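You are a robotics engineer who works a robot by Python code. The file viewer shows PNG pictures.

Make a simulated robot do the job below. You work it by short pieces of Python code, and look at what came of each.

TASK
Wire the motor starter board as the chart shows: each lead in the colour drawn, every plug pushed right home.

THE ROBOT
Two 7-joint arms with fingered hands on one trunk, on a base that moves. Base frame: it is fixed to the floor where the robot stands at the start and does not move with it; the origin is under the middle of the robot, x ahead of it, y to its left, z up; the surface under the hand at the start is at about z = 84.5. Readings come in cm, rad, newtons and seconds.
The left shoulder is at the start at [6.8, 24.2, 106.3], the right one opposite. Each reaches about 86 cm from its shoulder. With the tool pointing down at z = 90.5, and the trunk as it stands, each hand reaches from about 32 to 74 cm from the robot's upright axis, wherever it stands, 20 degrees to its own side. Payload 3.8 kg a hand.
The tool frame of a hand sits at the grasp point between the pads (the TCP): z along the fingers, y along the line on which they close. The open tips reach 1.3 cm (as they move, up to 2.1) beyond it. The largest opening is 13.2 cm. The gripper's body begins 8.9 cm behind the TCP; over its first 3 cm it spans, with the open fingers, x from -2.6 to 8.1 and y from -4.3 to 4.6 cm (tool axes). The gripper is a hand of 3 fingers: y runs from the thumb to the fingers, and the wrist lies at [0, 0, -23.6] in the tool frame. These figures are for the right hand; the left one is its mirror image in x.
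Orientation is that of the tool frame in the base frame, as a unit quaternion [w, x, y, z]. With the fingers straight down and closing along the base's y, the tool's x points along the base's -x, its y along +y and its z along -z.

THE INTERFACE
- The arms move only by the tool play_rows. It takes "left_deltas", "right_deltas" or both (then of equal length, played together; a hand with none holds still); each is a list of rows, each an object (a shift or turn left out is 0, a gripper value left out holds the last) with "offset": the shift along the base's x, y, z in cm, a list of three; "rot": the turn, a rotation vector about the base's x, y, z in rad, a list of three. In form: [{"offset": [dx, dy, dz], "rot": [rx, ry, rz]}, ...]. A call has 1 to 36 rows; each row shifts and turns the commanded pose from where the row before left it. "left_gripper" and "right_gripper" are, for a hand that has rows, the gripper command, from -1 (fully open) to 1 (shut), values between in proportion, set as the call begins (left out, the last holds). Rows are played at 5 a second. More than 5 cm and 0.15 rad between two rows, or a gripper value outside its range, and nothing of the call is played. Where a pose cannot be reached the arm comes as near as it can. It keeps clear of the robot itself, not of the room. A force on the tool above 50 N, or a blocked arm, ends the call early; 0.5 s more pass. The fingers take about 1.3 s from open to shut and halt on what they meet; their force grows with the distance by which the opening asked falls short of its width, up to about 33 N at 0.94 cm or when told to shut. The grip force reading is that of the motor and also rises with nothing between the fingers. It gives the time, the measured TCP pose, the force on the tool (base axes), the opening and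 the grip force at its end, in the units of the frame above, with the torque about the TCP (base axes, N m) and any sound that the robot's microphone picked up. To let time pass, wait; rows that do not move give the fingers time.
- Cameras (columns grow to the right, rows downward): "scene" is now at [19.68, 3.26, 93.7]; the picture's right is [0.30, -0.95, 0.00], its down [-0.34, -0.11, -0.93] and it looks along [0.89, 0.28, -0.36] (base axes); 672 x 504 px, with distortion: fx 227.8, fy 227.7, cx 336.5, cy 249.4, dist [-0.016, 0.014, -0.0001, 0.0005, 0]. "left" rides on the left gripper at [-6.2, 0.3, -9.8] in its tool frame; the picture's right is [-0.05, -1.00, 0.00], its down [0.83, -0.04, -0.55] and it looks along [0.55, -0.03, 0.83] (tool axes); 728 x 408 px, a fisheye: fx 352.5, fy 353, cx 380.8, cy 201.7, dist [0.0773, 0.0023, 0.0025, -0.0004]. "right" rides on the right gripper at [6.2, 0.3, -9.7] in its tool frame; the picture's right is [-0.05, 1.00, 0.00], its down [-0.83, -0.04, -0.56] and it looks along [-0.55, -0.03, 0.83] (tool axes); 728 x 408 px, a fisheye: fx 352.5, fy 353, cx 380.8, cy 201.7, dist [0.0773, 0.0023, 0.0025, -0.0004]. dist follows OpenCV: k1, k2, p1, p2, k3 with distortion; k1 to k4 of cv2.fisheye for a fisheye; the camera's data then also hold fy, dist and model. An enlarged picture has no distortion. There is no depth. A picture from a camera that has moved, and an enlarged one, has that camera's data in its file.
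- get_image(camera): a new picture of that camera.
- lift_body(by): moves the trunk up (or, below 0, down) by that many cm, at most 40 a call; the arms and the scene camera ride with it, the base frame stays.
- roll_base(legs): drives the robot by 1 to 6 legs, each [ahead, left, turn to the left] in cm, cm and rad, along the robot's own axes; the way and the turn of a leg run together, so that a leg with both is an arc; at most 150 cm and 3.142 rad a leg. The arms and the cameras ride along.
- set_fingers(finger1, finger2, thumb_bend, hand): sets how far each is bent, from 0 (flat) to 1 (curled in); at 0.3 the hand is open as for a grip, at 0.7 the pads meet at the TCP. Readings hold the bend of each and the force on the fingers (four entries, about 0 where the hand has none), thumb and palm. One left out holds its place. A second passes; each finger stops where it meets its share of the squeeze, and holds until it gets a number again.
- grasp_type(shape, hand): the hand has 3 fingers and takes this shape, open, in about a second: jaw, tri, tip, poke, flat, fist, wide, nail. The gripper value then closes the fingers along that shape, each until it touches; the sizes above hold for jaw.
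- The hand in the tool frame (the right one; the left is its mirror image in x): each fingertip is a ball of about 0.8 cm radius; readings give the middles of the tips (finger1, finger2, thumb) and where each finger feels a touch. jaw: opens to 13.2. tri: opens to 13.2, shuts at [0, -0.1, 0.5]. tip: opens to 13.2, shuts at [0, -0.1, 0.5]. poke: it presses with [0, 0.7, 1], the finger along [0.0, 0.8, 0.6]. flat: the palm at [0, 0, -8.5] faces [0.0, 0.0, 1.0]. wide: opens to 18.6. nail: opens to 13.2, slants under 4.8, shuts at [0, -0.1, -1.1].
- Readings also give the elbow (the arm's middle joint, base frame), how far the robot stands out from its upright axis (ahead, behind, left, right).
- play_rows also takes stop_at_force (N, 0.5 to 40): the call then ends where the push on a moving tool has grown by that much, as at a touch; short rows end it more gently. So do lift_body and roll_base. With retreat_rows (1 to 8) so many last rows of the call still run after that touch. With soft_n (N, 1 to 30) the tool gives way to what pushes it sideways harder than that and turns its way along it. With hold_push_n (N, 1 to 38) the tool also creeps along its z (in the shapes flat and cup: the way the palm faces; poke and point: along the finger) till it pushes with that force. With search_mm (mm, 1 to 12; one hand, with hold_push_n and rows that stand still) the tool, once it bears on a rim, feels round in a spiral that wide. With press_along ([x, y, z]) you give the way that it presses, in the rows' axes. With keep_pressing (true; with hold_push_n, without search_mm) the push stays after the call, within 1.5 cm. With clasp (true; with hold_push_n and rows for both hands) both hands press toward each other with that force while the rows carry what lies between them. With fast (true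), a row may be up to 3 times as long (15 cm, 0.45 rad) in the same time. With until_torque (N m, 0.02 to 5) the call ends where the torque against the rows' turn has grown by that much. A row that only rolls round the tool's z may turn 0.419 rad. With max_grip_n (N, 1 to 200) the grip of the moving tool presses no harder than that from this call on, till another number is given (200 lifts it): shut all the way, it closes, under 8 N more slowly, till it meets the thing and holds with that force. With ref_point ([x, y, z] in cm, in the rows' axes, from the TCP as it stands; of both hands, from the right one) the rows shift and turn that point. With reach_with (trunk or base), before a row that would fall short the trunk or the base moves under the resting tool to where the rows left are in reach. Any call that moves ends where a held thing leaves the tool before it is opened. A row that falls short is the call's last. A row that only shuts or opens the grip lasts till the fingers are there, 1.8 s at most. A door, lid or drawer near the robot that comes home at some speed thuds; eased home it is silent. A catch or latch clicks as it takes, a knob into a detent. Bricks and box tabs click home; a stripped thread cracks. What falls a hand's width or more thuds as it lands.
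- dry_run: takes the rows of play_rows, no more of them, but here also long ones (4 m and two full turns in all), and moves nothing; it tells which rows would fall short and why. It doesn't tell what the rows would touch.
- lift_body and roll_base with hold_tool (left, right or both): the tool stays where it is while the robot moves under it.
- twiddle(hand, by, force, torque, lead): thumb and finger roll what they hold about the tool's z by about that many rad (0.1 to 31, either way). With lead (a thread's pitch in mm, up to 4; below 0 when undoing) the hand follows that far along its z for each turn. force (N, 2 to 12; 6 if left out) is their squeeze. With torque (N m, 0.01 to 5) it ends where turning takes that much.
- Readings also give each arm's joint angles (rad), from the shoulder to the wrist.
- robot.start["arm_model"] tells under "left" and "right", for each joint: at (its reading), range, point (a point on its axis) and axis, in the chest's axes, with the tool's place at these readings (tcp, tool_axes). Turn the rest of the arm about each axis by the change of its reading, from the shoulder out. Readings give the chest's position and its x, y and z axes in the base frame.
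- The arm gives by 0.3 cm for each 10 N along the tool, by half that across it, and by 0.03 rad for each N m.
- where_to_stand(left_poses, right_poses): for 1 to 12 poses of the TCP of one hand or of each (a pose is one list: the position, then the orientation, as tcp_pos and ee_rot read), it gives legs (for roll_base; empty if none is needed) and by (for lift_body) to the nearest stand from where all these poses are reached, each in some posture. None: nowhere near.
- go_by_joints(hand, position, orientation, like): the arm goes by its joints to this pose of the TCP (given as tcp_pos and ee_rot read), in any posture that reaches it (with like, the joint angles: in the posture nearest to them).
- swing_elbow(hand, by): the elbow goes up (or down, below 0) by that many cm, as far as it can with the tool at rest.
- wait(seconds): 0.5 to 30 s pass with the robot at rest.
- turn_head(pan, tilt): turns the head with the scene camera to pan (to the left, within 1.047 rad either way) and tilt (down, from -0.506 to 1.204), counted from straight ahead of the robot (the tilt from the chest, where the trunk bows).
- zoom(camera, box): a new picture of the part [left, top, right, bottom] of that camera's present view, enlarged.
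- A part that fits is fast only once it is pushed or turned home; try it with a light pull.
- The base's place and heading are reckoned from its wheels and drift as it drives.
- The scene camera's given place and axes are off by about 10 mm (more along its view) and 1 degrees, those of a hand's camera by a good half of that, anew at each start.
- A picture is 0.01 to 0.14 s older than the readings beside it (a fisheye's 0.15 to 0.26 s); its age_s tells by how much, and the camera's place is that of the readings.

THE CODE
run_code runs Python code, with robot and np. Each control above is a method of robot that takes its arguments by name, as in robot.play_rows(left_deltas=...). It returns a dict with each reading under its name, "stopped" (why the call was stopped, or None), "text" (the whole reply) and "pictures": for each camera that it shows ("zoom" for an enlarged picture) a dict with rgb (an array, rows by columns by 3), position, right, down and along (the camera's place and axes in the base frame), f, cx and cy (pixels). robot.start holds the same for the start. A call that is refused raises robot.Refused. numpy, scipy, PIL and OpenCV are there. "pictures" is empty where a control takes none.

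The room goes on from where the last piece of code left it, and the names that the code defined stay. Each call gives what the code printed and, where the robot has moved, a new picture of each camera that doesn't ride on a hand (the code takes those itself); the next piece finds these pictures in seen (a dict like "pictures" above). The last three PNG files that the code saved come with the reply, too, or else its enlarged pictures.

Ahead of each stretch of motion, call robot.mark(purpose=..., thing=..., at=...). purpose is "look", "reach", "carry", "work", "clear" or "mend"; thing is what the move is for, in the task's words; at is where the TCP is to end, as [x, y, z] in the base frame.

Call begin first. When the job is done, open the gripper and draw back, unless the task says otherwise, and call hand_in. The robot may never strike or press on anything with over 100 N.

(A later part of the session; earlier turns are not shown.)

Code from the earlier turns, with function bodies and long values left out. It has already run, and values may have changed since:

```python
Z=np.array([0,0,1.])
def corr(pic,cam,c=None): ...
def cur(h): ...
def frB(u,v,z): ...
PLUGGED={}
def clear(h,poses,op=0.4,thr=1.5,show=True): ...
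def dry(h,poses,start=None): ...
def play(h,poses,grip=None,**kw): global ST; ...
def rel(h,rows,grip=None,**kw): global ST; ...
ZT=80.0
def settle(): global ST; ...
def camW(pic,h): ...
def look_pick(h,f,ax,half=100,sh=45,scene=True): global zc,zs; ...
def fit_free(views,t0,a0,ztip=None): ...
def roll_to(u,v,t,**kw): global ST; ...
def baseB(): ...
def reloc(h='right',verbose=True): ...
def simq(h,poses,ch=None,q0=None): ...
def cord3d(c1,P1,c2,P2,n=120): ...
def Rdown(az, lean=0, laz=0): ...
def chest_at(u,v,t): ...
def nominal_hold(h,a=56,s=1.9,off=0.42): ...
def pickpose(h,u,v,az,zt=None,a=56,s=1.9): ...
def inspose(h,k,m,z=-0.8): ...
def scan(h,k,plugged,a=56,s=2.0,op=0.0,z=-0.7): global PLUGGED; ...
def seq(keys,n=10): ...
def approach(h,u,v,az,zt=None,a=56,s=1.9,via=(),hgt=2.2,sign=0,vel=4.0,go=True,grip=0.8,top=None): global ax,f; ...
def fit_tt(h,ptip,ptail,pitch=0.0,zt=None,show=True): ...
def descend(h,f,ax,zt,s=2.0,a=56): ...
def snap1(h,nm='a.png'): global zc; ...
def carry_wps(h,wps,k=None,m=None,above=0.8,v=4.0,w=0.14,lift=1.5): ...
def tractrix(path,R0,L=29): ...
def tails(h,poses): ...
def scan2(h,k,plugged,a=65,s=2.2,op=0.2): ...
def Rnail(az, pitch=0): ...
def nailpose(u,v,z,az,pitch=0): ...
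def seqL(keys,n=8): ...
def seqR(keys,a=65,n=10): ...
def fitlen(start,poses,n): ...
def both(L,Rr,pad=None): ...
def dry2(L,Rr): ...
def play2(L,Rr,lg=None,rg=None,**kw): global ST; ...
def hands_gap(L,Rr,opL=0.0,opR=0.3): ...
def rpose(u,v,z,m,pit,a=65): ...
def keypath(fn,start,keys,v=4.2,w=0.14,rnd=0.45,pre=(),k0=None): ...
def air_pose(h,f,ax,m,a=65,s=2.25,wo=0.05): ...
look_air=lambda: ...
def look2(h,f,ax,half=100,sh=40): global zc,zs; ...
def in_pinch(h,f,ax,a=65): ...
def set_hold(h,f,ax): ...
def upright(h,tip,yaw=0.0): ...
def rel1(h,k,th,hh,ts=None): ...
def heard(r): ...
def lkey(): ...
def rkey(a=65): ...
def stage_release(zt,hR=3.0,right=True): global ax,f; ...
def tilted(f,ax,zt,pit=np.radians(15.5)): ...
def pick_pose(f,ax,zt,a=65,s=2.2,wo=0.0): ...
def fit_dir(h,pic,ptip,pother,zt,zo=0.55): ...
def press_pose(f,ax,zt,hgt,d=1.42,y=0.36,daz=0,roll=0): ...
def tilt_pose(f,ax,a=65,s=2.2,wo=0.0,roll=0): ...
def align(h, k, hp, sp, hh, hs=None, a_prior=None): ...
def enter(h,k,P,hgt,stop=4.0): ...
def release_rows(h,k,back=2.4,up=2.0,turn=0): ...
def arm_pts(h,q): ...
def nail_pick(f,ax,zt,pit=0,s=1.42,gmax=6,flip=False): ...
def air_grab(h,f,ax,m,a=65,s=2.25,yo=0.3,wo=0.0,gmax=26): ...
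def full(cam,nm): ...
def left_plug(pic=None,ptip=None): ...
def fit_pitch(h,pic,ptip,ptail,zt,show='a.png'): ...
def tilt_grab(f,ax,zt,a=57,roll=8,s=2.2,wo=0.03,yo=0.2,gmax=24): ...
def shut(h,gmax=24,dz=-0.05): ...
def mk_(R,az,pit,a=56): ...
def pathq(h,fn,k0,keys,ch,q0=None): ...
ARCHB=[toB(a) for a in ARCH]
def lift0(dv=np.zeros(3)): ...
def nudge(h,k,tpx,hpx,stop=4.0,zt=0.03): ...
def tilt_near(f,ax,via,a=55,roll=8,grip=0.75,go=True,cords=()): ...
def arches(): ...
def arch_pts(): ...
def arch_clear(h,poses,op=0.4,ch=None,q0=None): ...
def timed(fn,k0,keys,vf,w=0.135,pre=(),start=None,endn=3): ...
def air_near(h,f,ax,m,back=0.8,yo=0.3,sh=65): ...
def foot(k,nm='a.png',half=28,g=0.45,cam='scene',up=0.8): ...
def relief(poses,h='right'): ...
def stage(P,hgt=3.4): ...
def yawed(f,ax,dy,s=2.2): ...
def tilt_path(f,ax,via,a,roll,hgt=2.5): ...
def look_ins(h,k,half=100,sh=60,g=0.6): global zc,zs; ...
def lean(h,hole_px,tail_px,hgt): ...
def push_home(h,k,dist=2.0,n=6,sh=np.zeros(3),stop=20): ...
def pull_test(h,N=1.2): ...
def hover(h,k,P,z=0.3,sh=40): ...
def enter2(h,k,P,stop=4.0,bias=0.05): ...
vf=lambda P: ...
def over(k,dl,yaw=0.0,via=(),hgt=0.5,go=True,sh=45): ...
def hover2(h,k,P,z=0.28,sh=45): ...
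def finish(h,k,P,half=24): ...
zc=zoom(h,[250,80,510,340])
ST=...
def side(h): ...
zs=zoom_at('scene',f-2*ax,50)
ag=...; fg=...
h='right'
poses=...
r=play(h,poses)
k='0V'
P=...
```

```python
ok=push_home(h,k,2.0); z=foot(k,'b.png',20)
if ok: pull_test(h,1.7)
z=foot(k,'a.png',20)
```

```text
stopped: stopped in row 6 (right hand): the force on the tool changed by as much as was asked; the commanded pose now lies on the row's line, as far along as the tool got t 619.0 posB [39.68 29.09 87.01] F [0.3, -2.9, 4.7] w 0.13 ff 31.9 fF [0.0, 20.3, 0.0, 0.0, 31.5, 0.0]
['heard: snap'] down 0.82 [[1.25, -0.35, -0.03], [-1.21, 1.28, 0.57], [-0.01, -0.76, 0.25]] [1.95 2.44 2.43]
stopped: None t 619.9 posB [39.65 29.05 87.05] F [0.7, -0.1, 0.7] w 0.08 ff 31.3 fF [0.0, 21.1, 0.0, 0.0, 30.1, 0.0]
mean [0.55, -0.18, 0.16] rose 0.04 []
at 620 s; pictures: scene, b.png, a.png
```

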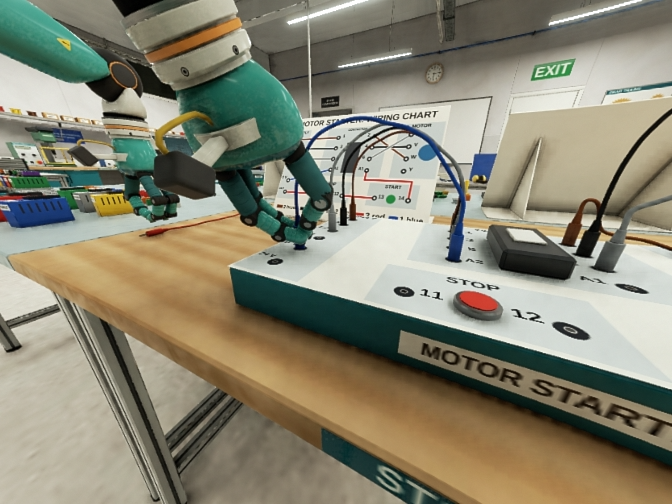

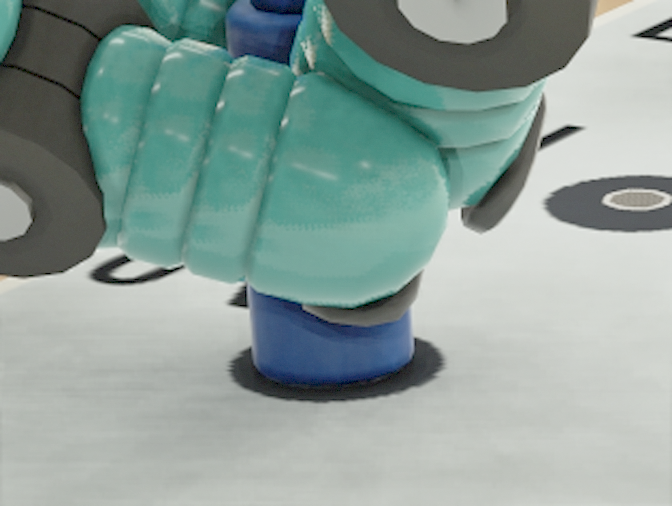

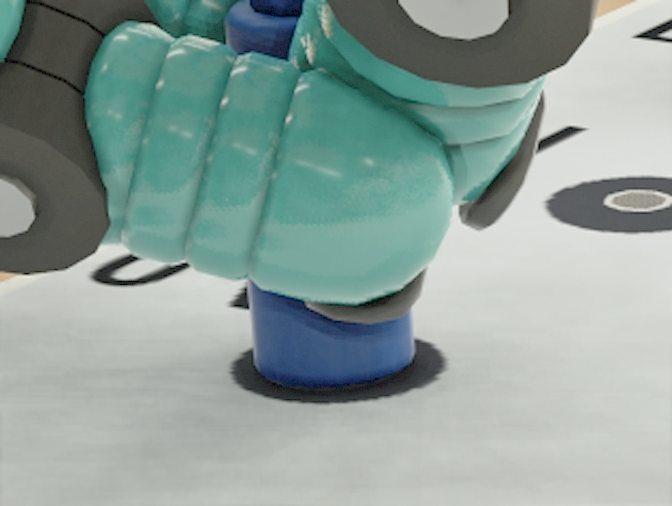

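```python
r=rel(h,[0.15*Z,np.zeros(3),np.zeros(3)]); print(r['right_mean force'],heard(r))
PLUGGED['0V']='blue'; ARCHB.append(np.array([(45,13,88.5),(45,13,93),(44,16.5,98),(42.7,21.5,100),(41.4,26.5,98),(40.5,29.5,93),(40.5,29.5,88.5)]))
pre=release_rows(h,'0V'); k0=rkey(); print(k0)
Rr=keypath(rpose,cur(h),[(35.5,26,91,176,90),(36.5,18.6,91,180,90)],pre=pre); clear(h,Rr,0.3); arch_clear(h,Rr); t=dry(h,Rr); print(t[:300],simq(h,Rr))
if t.startswith('every') and not heard(r):
    robot.mark(purpose='clear',thing='blue plug in 0V',at=Rr[-1][0].tolist()); r=play(h,Rr,grip=0.73); print(heard(r)); settle()
    z=foot('0V','b.png',24,up=1.2); look_pick('left',fg,ag,110,scene=False)
```

```text
stopped: None t 620.6 posB [39.61 29.06 86.97] F [-0.3, 0.0, -4.4] w 0.08 ff 31.9 fF [0.0, 20.9, 0.1, 0.0, 29.4, 0.1]
[-0.13, -0.02, -4.66] []
plug in tool [-0.82  0.24  0.52]
[ 40.32  29.21  86.91 167.97  97.17]
clear {'board': (0.46, 'f1', 0), 'plug0V': (0.21, 'f2', 0)}
right arch hand (1.5, 'f2', 0, 'arch5') arm (11.8, 0, 'arch5')
every row is in reach
right fingertips at the last pose, as now bent (base frame): [[29.4, 26.2, 91.0], [30.1, 29.0, 91.0], [30.4, 26.9, 91.3]] (array([ 2.63,  0.49, -1.71,  2.09,  1.6 , -1.26,  0.13]), np.float64(0.02), np.float64(0.32))
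stopped: None t 622.9 err [-0.16 -0.15  0.24] 0.005 F [0.2, -0.2, 0.9] w 1.77 q [ 2.64  0.5  -1.7   2.09  1.6  -1.26  0.13] elbow [ 35.47  -7.5  126.85]
[]
hand px tip,rear,tail [365.95 196.82 352.08 485.66 348.82 553.55]
at 623 s; pictures: scene, b.png, a.png
```

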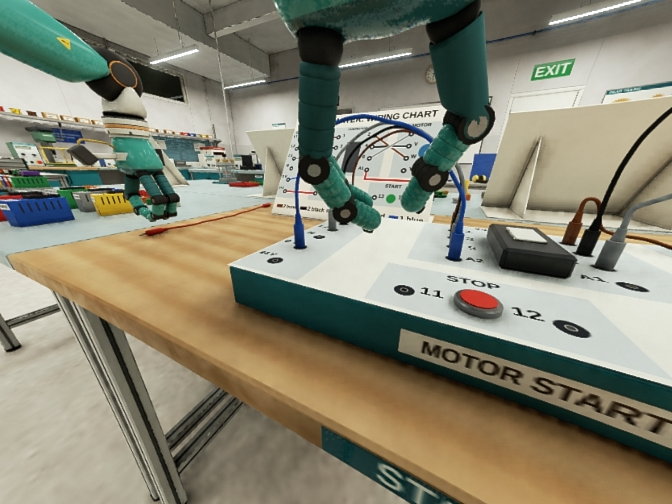

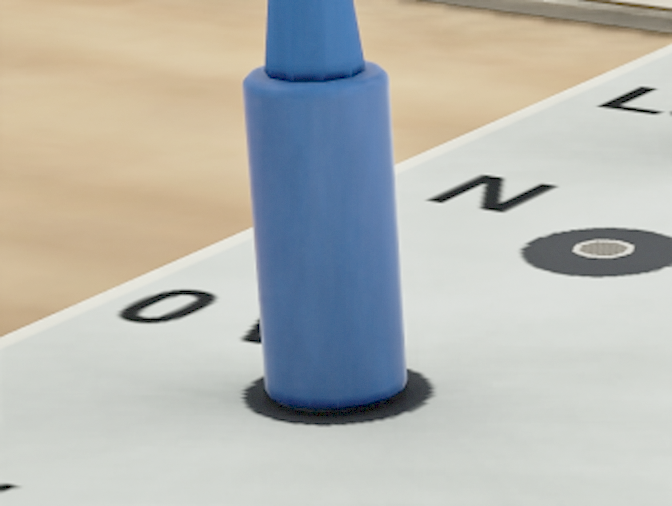

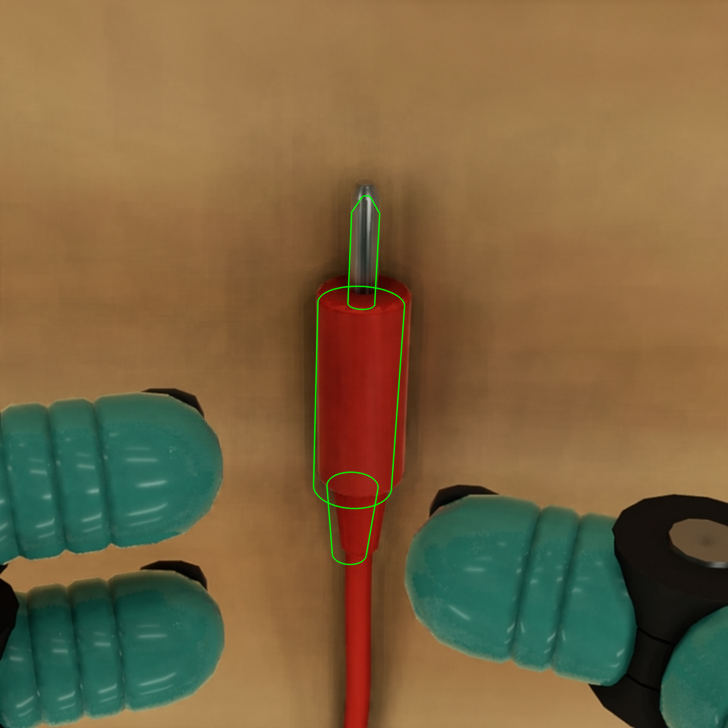

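```python
f,ax=fit_tt('left',(366,183),(359,547),show=False)
robot.mark(purpose='reach',thing='red lead for 24V-11',at=(f-1.42*ax).tolist())
P=nail_pick(f,ax,ZT)
```

```text
len 5.4 (5.36) front [41.75 67.43 80.55] az -177.4
clear {'table': (-1.1, 'f1', 2)}
every row is in reach
stopped: None t 624.4 err [ 0.14 -0.07 -0.01] 0.003 F [-0.5, 0.4, 0.1] w 1.93 q [ 1.71  1.68 -1.58  1.38 -1.29  1.23  1.57] elbow [ 17.07  62.36 113.04]
stopped: None t 625.3 posB [43.14 67.37 79.78] F [0.0, -0.2, -0.2] w 1.93 ff 0.0 fF [0.0, 0.2, 0.0, 0.0, 0.0, 0.0]
[0.88 0.83 0.96] None
stopped: None t 626.1 posB [43.15 67.35 79.73] F [-0.4, 0.2, 2.5] w 2.0 ff 0.0 fF [0.7, 0.9, 0.1, 0.0, 0.5, 0.0]
[0.92 0.78 0.91] [[-1.14, 1.65, -0.36], [1.21, 1.68, -0.3], [-0.03, -1.9, -0.3]]
stopped: None t 626.8 posB [43.15 67.35 79.74] F [0.5, 0.6, 3.2] w 1.02 ff 2.7 fF [2.0, 1.6, 0.0, 0.0, 3.3, 0.0]
[0.72 0.74 0.96] [[-1.13, 1.13, -1.07], [1.23, 1.25, -1.09], [0.0, -1.44, -1.31]] [2.4, 2.2, 0.0, 0.0, 3.1, 0.1]
at 627 s; pictures: scene, a.png
```

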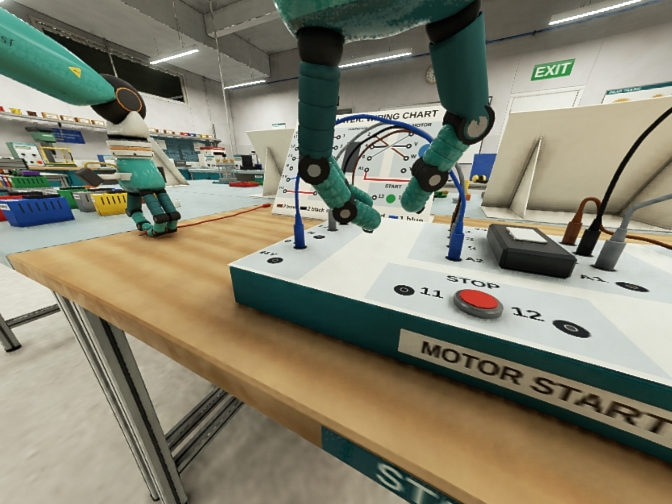

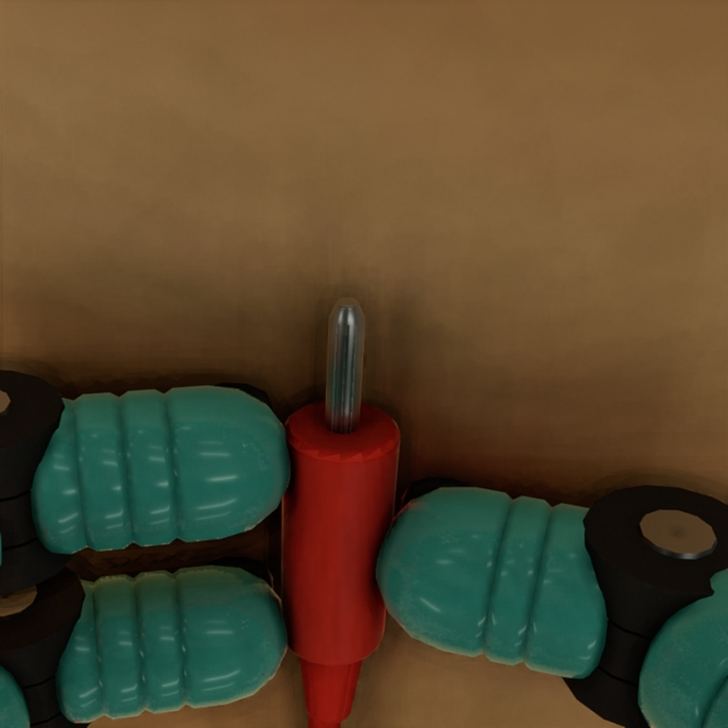

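```python
pre=lift0(); k0=lkey()+[0,0,2.8,0,0]; k0[3]%=360
vf=lambda P: float(np.interp(P[2],[108,113,118.5,123],[3.8,1.7,1.7,3.0]))
L1=timed(nailpose,k0,[(44.5,67.4,91,168,16),(48,67.4,101,130,35),(51.5,67.4,111,90,50),(53,67,117,62,55),(52,64,122,42,56)],vf,w=0.14,pre=pre,endn=1)
t=dry('left',L1); print(t[:200],simq('left',L1))
if t.startswith('every'):
    robot.mark(purpose='carry',thing='red lead for 24V-11',at=frB(38.3,21,124).tolist()); r=play('left',L1); print(ST['left_finger forces'])
    if not r['stopped']:
        roll_to(-9.5,11,0.09); settle(); reloc('right'); print(baseB(),lkey(),rkey())
        L2=timed(nailpose,lkey(),[(40,50,125,15,56),(38.3,35,125,0,56),(38.3,21,124,0,56)],lambda P:3.0,start=cur('left'),endn=5); hands_gap(L2,[cur('right')]*len(L2)); print(dry('left',L2)[:200],simq('left',L2))
        print('       '+' '.join('%4d'%m for m in range(0,360,15))); scan2('right','11',[],a=62,op=-0.3); scan2('right','24V',['11'],a=58,op=-0.3)
```

```text
every row is in reach
left fingertips at the last pose, as now bent (base frame): [[31.9, 76.5, 123.2], [31.1, 75.4, 121.2], [33.6, 74.5, 122.3]] (array([ 2.7 ,  1.72, -1.69,  1.69, -2.02,  1.52, -0.53]), np.float64(0.02), np.float64(0.04))
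stopped: None t 632.6 err [-0.11  0.01  0.06] 0.004 F [0.6, -0.2, -0.4] w 0.83 q [ 2.62  1.72 -1.59  1.69 -2.02  1.53 -0.54] elbow [ 14.59  60.52 121.54]
[2.0, 1.8, 0.0, 0.1, 3.8, 0.1]
roll None 634.1 baseB [-9.55 10.78  0.09]
scene {'A1': [-0.19, -0.06], '24V': [-0.09, -0.09], '11': [-0.1, -0.06], '12': [-0.15, -0.05]}
right {'A1': [-0.14, 0.11], 'N': [-0.2, -0.07], '11': [-0.13, 0.06], '12': [-0.11, 0.1], '13': [-0.09, 0.13]}
SC 1.0002 ZB 84.495 +- 0.04 BP [0.626, -0.223, 0.282] {'left': [0.548, -0.415, -1.117, 0.006, -0.002, 0.005], 'right': [0.136, 0.164, -0.408, 0.002, -0.002, -0.011], 'scene': [0.213, -0.647, 1.542, 0.0, -0.01, -0.012]}
rms [0.4, 0.4, 0.5, 0.3, 0.3, 0.7, 0.3, 0.0, 0.2, 0.4, 0.5, 0.7, 0.4, 0.6, 0.2, 0.5]
[-9.59 10.7   0.09] [ 43.67  66.1  121.88  42.5   55.99] [ 28.17  20.86  91.26 179.73  89.74]
hands gap (11.6, 'wrist', 'wrist', 18)
every row is in reach
left fingertips at the last pose, as now bent (base frame): [[31.6, 31.8, 125.3], [30.3, 31.4, 123.3], [31.6, 29.3, 124.3]] (array([ 2.84,  1.12, -1.43,  2.02, -1.66,  1.53, -0.14]), np.float64(0.02), np.float64(0.13))
          0   15   30   45   60   75   90  105  120  135  150  165  180  195  210  225  240  255  270  285  300  315  330  345
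r 11   1.8  1.8  1.9  2.1  2.3  2.6  2.9  2.7  2.4  2.2  2.0  1.9  1.8  1.8  2.0  1.5  1.2  0.9  0.6  0.5  0.7  1.0  1.4  1.7
r 24V  0.0 -0.8 -0.8 -0.6 -0.3  0.6  1.2  1.8  2.1  2.4  2.7  3.0  3.0  3.0  2.7  2.3  1.7  1.1  0.6  0.5  0.8  1.4  1.7  0.9
at 637 s; pictures: scene
```

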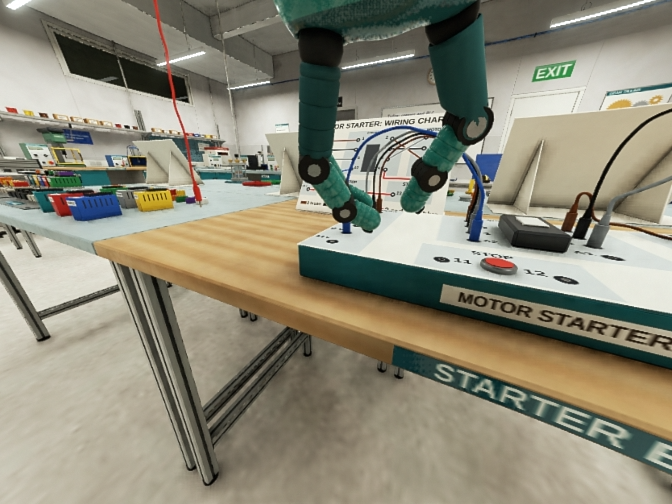

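```python
r=play('left',L2); ST=dict(robot.wait(seconds=3)); h='right'
f=frB(35,21.2,88.6); ax=-Z.copy(); look2(h,f,ax,100,45)
```

```text
stopped: None t 640.9 err [0.08 0.11 0.04] 0.003 F [-0.1, -0.7, -0.4] w 0.57 q [ 2.68  1.1  -1.23  2.02 -1.71  1.65 -0.16] elbow [ 18.24  49.24 130.21]
at 644 s; pictures: scene, a.png, b.png
```

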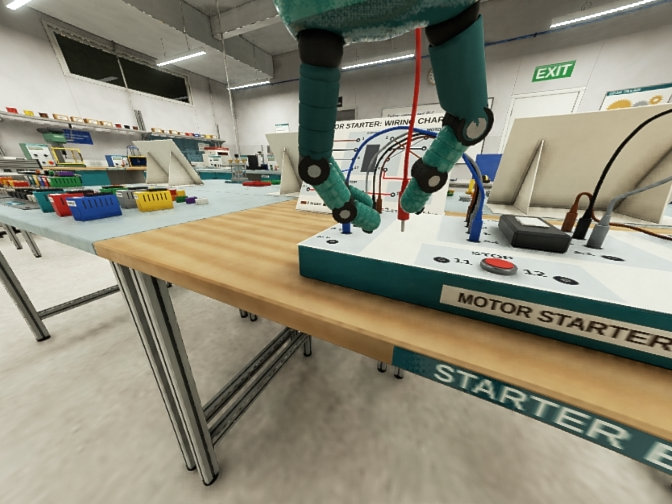

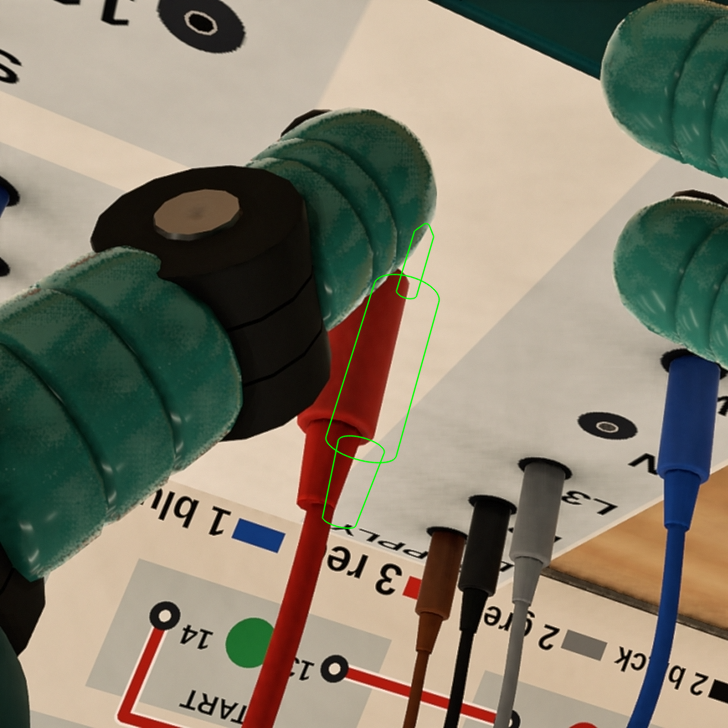

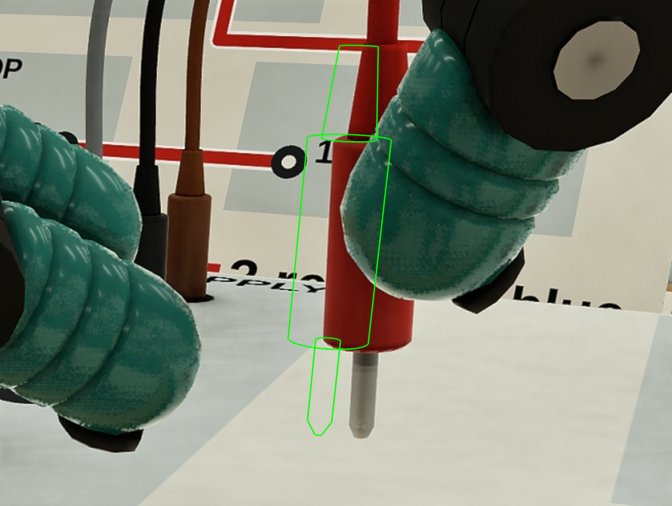

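```python
f,ax=fit_free([(camW(zc,h),{'rear':(334,428),'tail':(316,505)},.03),(corr(zs,'scene'),{'tip':(360,438),'front':(367,344),'tail':(384,45)},.04)],f+1.38*ax,ax)
robot.mark(purpose='reach',thing='hanging red plug',at=(f-2.25*ax).tolist())
air_near('right',f,ax,180,sh=45); print(ST['left_finger forces'])
```

```text
tip [34.82 20.56 87.28] az -26.8 pitch 86.0 res [ 0.   1.2  0.6  0.3 -0.2  0.3  0.2  0.1 -0.   1.4  0.1]
clear {}
every row is in reach
stopped: None t 645.0 err [-0.13 -0.07  0.1 ] 0.004 F [-0.7, -0.7, 0.2] w 1.77 q [ 2.59  0.52 -1.77  2.    1.53 -1.28  0.  ] elbow [ 28.04  -6.09 125.86]
[3.0, 2.5, 0.1, 0.1, 4.9, 0.0]
at 646 s; pictures: scene, a.png, b.png
```

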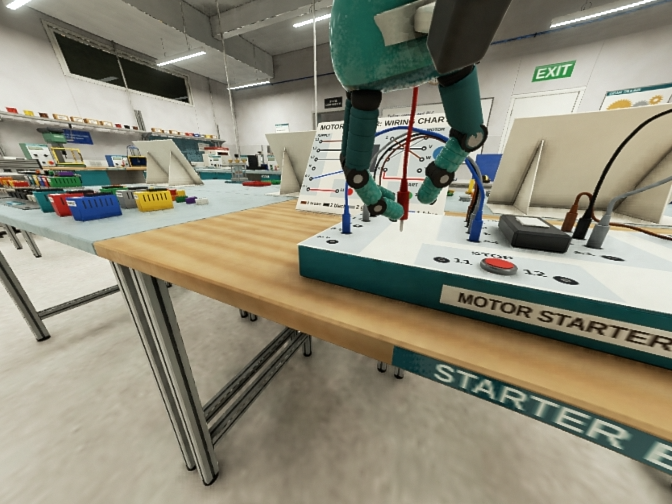

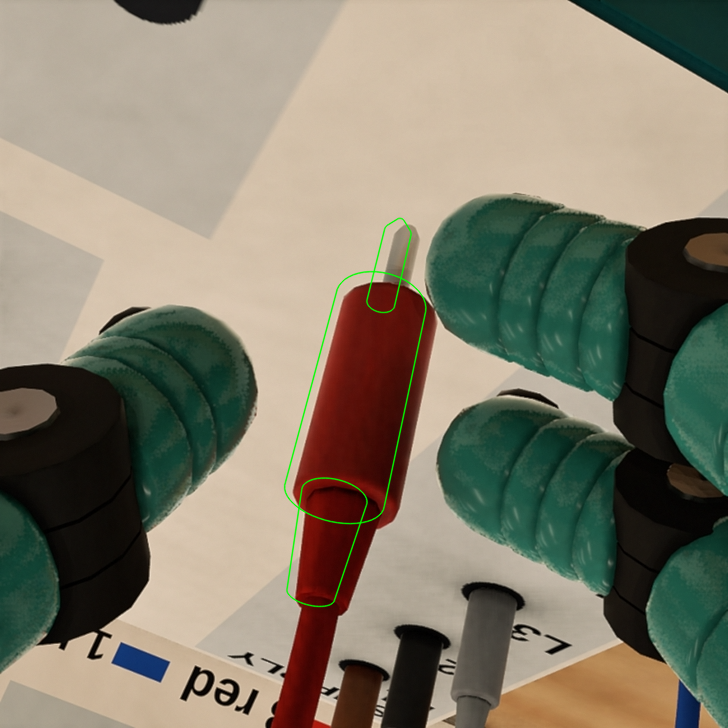

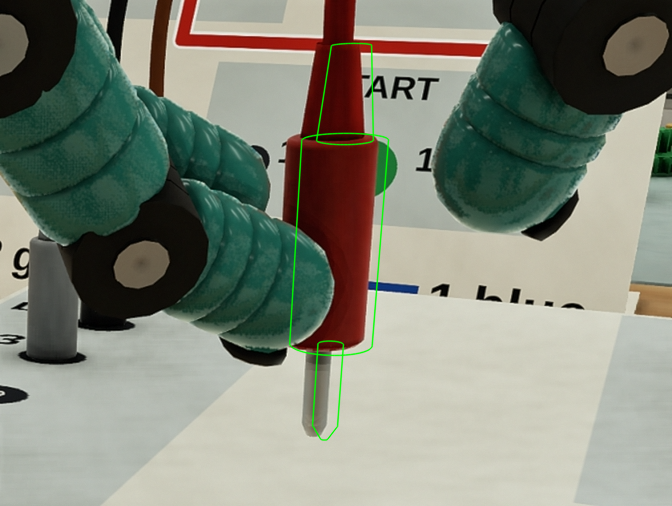

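```python
f,ax=fit_free([(camW(zc,h),{'tip':(408,227),'rear':(345,507),'tail':(321,605)},.03),(corr(zs,'scene'),{'tip':(314,436),'front':(319,342),'rear':(332,140),'tail':(339,44)},.04)],f+1.38*ax,ax)
air_grab(h,f,ax,180,s=2.25,wo=0.12); settle(); print(ST['right_finger forces']); look2(h,f,ax,100,45)
```

```text
tip [34.87 20.71 87.27] az -43.5 pitch 86.7 res [ 0.   0.2  0.2 -0.3 -0.2  0.1 -0.  -0.   0.3  0.3  0.1  0.1 -0.6 -0.3  0.2]
shift [ 1.05  0.54 -0.06]
stopped: None t 646.2 err [-0.01  0.04  0.17] 0.005 F [-0.4, -0.2, 0.2] w 1.77 q [ 2.58  0.52 -1.77  1.95  1.54 -1.28 -0.06] elbow [ 28.62  -6.24 125.56]
front in pinch (p,n,w) [2.49 0.22 0.27] axis [ 1. -0.  0.]
stopped: None t 647.3 posB [34.34 20.27 91.29] F [-0.4, -0.7, -0.7] w 0.31 ff 16.2 fF [0.4, 0.3, 0.0, 0.0, 0.8, 0.2]
[[1.14, 0.22, 0.22], [-1.25, 1.1, 0.57], [-0.03, -0.53, 0.21]] span 2.07 [0.1, 10.7, 0.0, 0.1, 14.9, 0.0]
[0.0, 10.5, 0.0, 0.0, 14.8, 0.1]
at 648 s; pictures: scene, a.png, b.png
```

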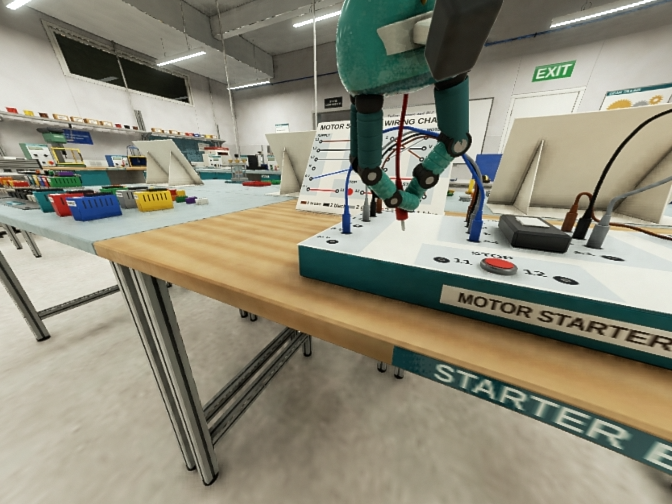

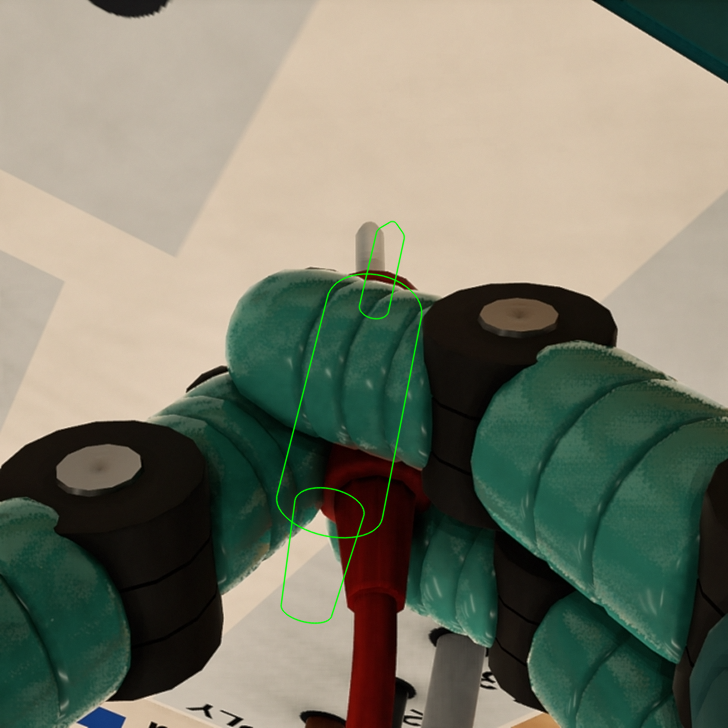

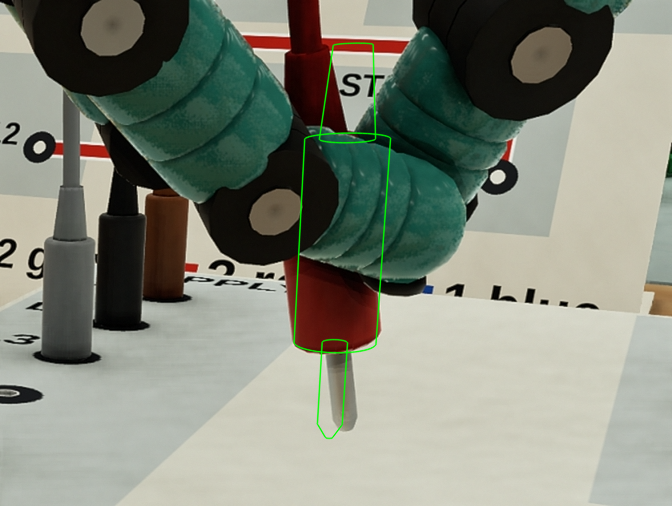

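```python
f,ax=fit_free([(camW(zc,h),{'tip':(370,223),'rear':(375,495),'tail':(376,602)},.03),(corr(zs,'scene'),{'tip':(347,431),'front':(338,342),'tail':(307,52)},.04)],f+1.38*ax,ax)
set_hold(h,f,ax); side(h); print(ST['right_fingertips'],ST.get('right_touch')); over('11',np.array([1.0,-2.0,-6.3,0,0]),hgt=0.55,go=False); look2(h,f,ax,100,45)
```

```text
tip [34.95 20.46 87.36] az -43.9 pitch 76.0 res [ 0.   0.2  0.1  0.   0.9  0.2 -0.7  0.3  0.5  0.1 -0.2  0.3 -0.1]
front in pinch (p,n,w) [2.42 0.23 0.4 ] axis [ 0.98 -0.13 -0.13]
tips dist,s [(1.45, 1.93), (0.99, 2.24), (1.22, 2.3)] tool ax [0.32 0.03 0.95]
offset toward pocket 0.59
[[1.14, 0.22, 0.22], [-1.12, 1.07, 0.64], [-0.03, -0.4, 0.25]] [None, [-0.75, 0.86, 0.44], [0.15, 0.1, 0.13]]
hands gap (4.6, 'thumb', 'wrist', 5)
clear {'board': (0.85, 'f1', 6), 'stop': (1.35, 'thumb', 6)}
right arch hand (7.0, 'thumb', 6, 'arch5') arm (13.0, 6, 'arch5')
every row is in reach
at 648 s; pictures: scene, a.png, b.png
```

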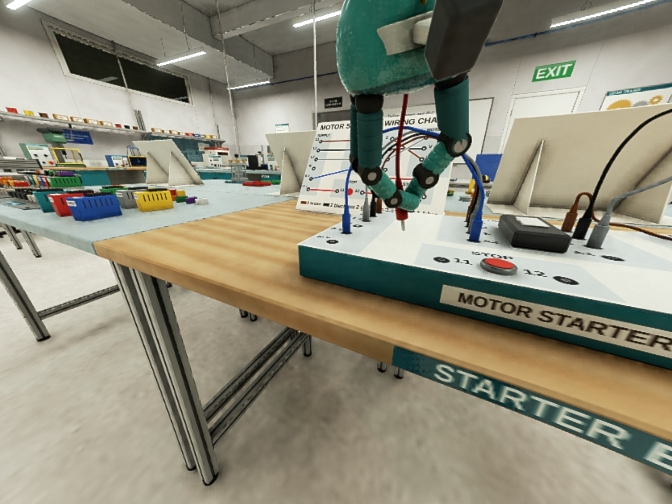

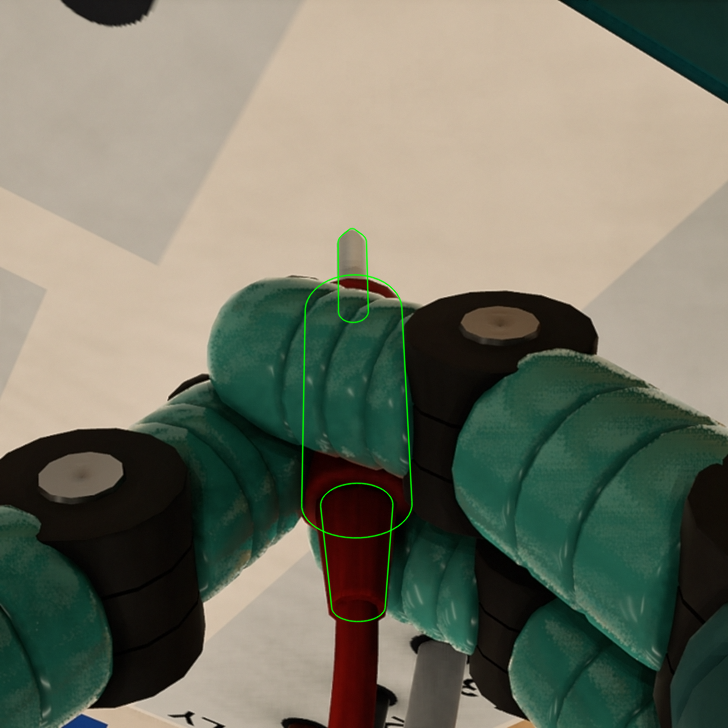

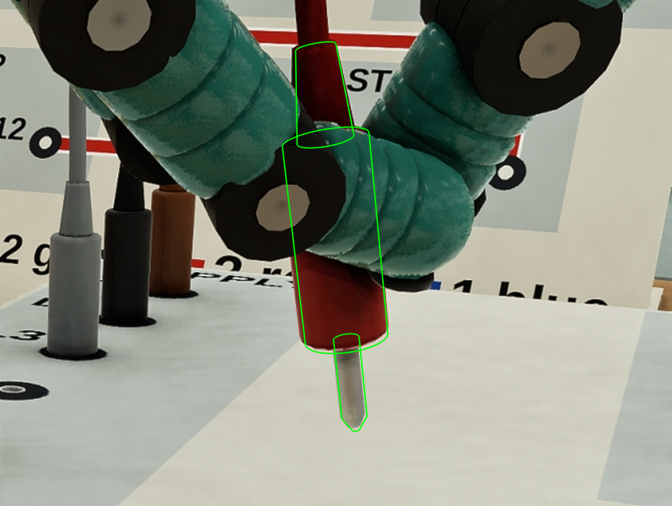

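```python
over('11',np.array([2.0,-2.0,-6.0,0,0]),hgt=0.6); print(ST['right_fingertips'])
```

```text
hands gap (5.2, 'palm', 'wrist', 5)
clear {'board': (0.9, 'f1', 6), 'stop': (1.38, 'thumb', 6)}
right arch hand (7.0, 'thumb', 6, 'arch5') arm (13.0, 6, 'arch5')
every row is in reach
stopped: None t 650.0
  left err [-0.02  0.04  0.07] w 0.61 fF [2.8, 2.7, 0.0, 0.0, 4.9, 0.0] q [ 2.58  1.04 -1.29  2.09 -1.84  1.6  -0.03]
  right err [ 0.18  0.25 -0.12] w 0.0 fF [0.0, 10.4, 0.0, 0.0, 14.3, 0.0] q [ 2.44  0.79 -1.78  2.04  1.52 -1.09 -0.18]
tip,front,rear,tail px [[351.0, 285.0], [352.0, 364.0], [355.0, 557.0], [357.0, 658.0]] socket px [346. 237.]
tip,front,rear,tail px [[321.0, 335.0], [337.0, 245.0], [372.0, 52.0], [387.0, -37.0]] socket px [330. 376.]
[[1.2, 0.24, 0.21], [-1.12, 1.07, 0.64], [-0.03, -0.4, 0.25]]
at 650 s; pictures: scene, a.png, b.png
```

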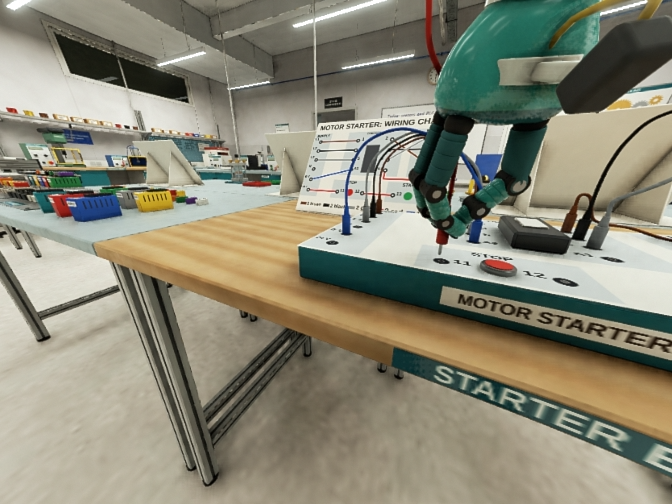

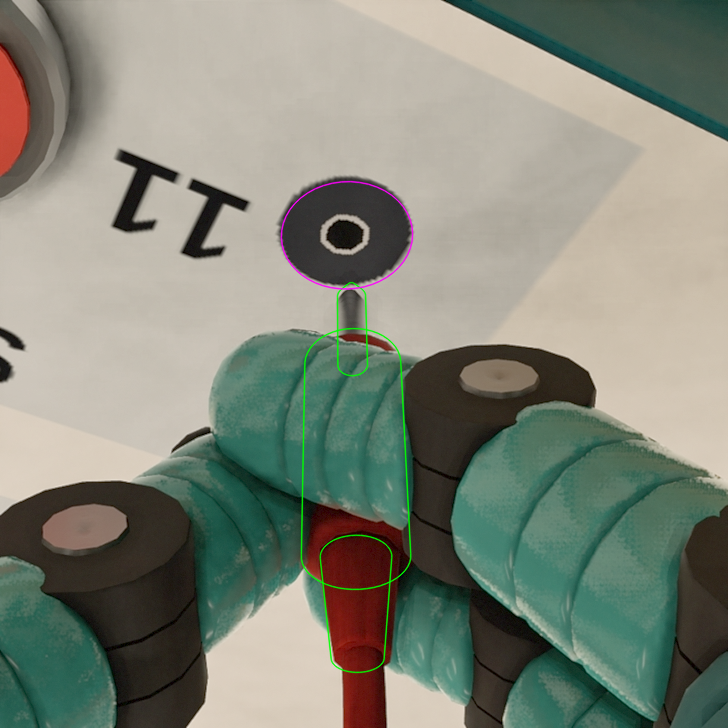

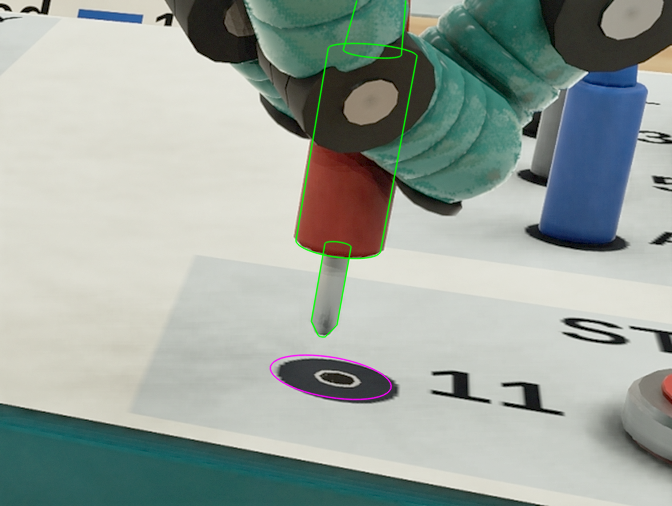

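```python
k='11'; P,hg=align(h,k,{'tip':(350,289),'rear':(358,555),'tail':(361,657)},{'tip':(322,337),'front':(339,246)},(345,234),(337,378))
robot.mark(purpose='work',thing='red plug into socket 11',at=(P[0]-1.4*Z).tolist())
hover2(h,k,P)
```

```text
hole-tip [-0.4  -0.28 -0.45] axis [ 0.02 -0.   -1.  ] tilt 1.0 res [ 0.2  0.  -0.   0.2 -0.  -0.3  0.3 -0.2 -0.1  0.3]
stopped: None t 651.2 posB [35.63 15.49 88.59] F [0.1, -0.7, 0.6] w 0.0 ff 18.3 fF [0.0, 10.5, 0.1, 0.1, 14.3, 0.0]
tip,front,rear,tail px [[343.0, 309.0], [345.0, 386.0], [350.0, 574.0], [353.0, 673.0]] socket px [339. 322.]
tip,front,rear,tail px [[325.0, 335.0], [342.0, 243.0], [377.0, 47.0], [394.0, -43.0]] socket px [315. 335.]
at 652 s; pictures: scene, a.png, b.png
```

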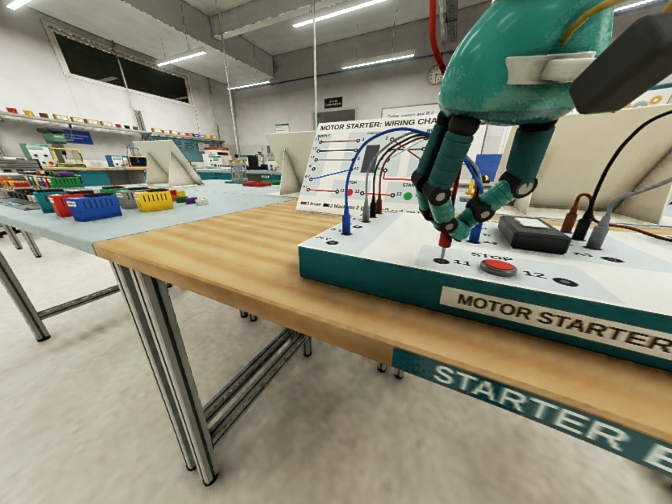

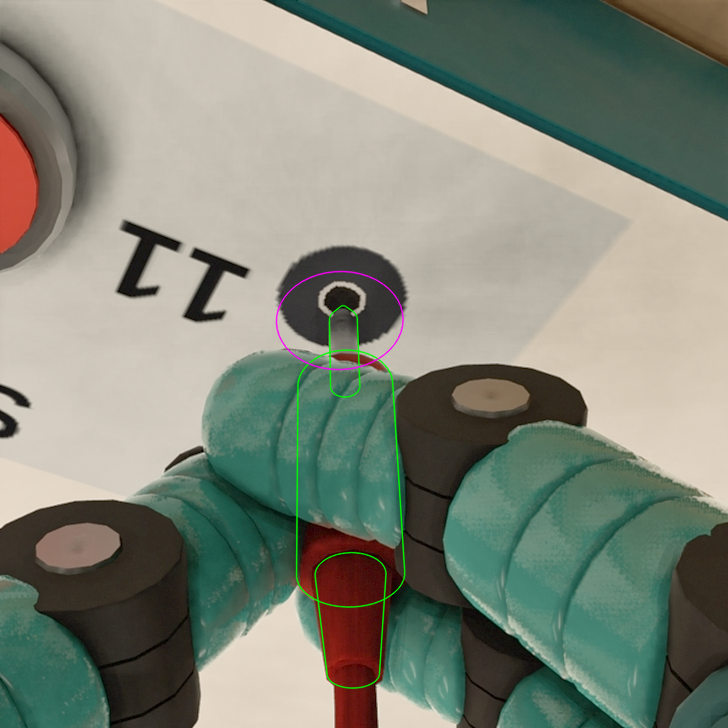

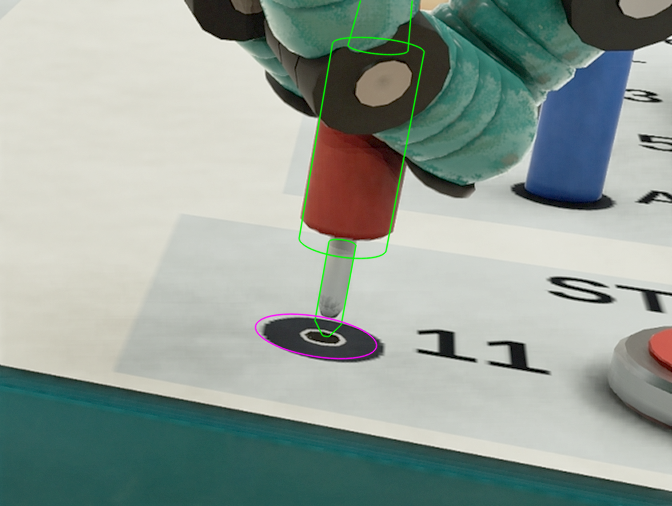

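```python
P,hg=align(h,k,{'tip':(343,308),'rear':(351,573),'tail':(353,672)},{'tip':(329,318),'front':(346,227)},(342,300),(322,338))
dep=enter2(h,k,P,bias=0.02); look_ins(h,k,100,45); print(ST['right_fingertips'],ST['right_finger forces'])
```

```text
hole-tip [ 0.13  0.05 -0.34] axis [ 0.04  0.01 -1.  ] tilt 2.1 res [ 0.2  0.5 -0.   0.2  0.1  0.3  0.2  0.7  0.3  0.5]
stopped: stopped in row 7 (right hand): the force on the tool changed by as much as was asked; the commanded pose now lies on the row's line, as far along as the tool got t 653.6 posB [35.83 15.37 87.83] F [-0.1, -0.7, 0.2] w 0.0 ff 25.7 fF [0.1, 13.8, 0.0, 0.0, 20.5, 0.0]
depth 0.44
tip,front,rear,tail px [[359.0, 282.0], [361.0, 359.0], [366.0, 548.0], [369.0, 648.0]] socket px [371. 331.]
tip,front,rear,tail px [[325.0, 333.0], [342.0, 245.0], [379.0, 53.0], [396.0, -35.0]] socket px [307. 294.]
[[1.22, 0.07, 0.25], [-1.19, 0.78, 0.49], [-0.05, -0.34, 0.2]] [0.1, 13.8, 0.0, 0.0, 20.5, 0.0]
at 654 s; pictures: scene, a.png, b.png
```

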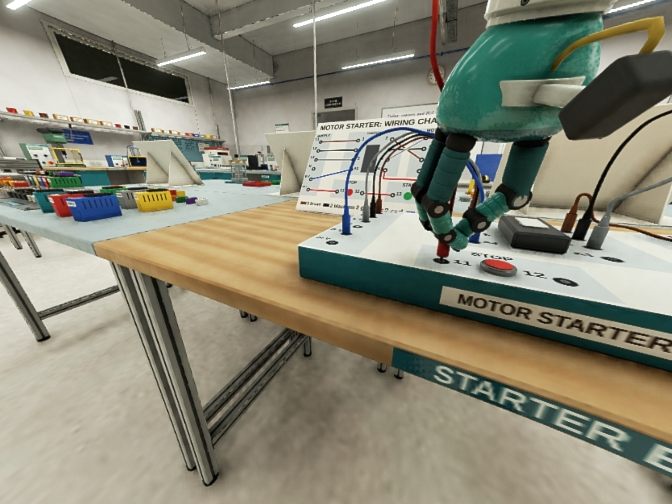

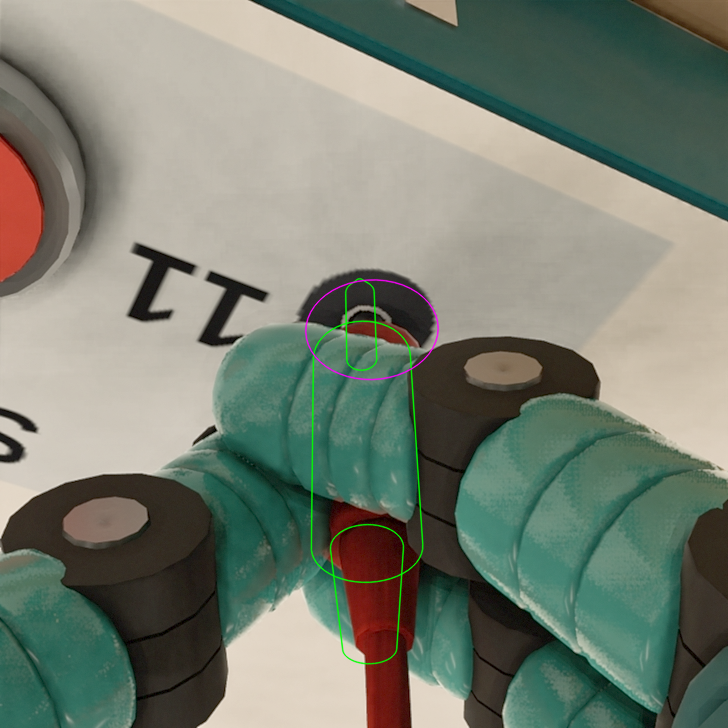

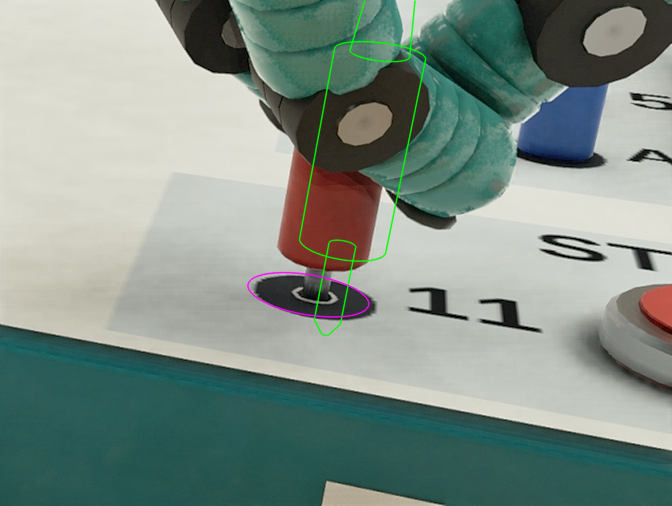

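```python
d=lean(h,(366,320),(386,640),5.36-0.8); sh=-0.4*d; sh*=min(1,0.15/np.linalg.norm(sh))
ok=push_home(h,k,1.9,sh=sh); z=foot(k,'b.png',24)
if ok: pull_test(h,2.5)
z=foot(k,'a.png',24)
```

```text
tail offset (u,v) [-0.05  0.14]
stopped: None t 655.1 posB [36.21 15.43 86.69] F [2.5, -5.8, 18.5] w 0.0 ff 32.6 fF [0.1, 19.1, 0.1, 0.0, 32.8, 0.0]
['heard: snap'] down 1.14 [[1.18, -0.07, 0.19], [-1.26, 0.73, 0.44], [0.02, -0.18, 0.1]] [1.62 2.18 2.1 ]
stopped: None t 657.0 posB [36.05 15.34 87.18] F [1.6, 0.0, -3.6] w 0.0 ff 31.8 fF [0.0, 14.3, 0.1, 0.0, 21.4, 0.0]
mean [1.33, 0.2, -1.33] rose 0.49 []
at 657 s; pictures: scene, b.png, a.png
```

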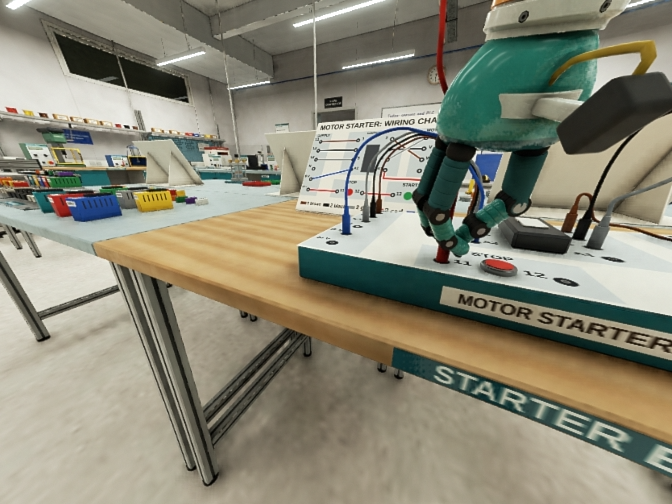

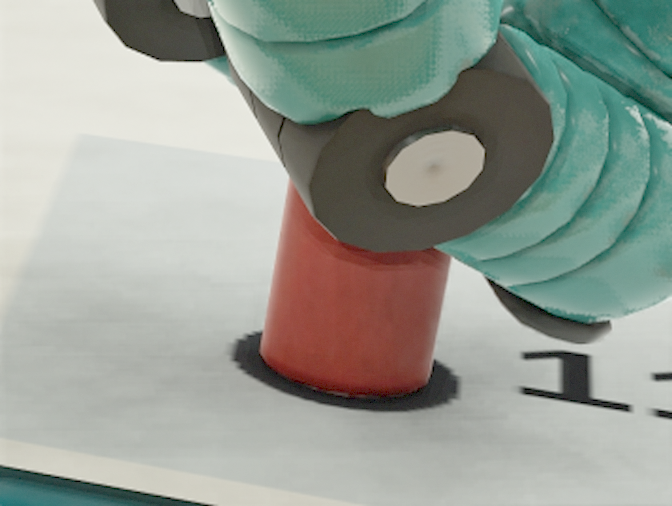

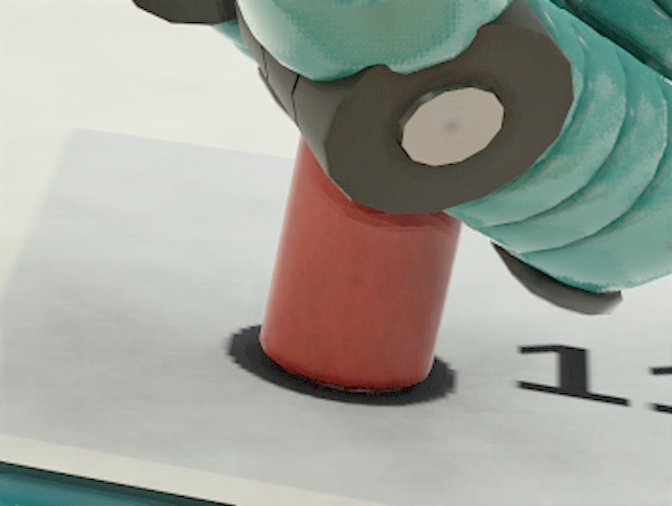

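```python
PLUGGED['11']='red'
print(PLUGGED)
```

```text
{'2': 'brown', 'W': 'brown', 'U': 'grey', '6': 'grey', 'V': 'black', '4': 'black', '1': 'brown', 'L1': 'brown', '3': 'black', 'L2': 'black', '5': 'grey', 'L3': 'grey', 'A2': 'blue', '0V': 'blue', '11': 'red'}
at 657 s; pictures: none, as the robot has not moved
```

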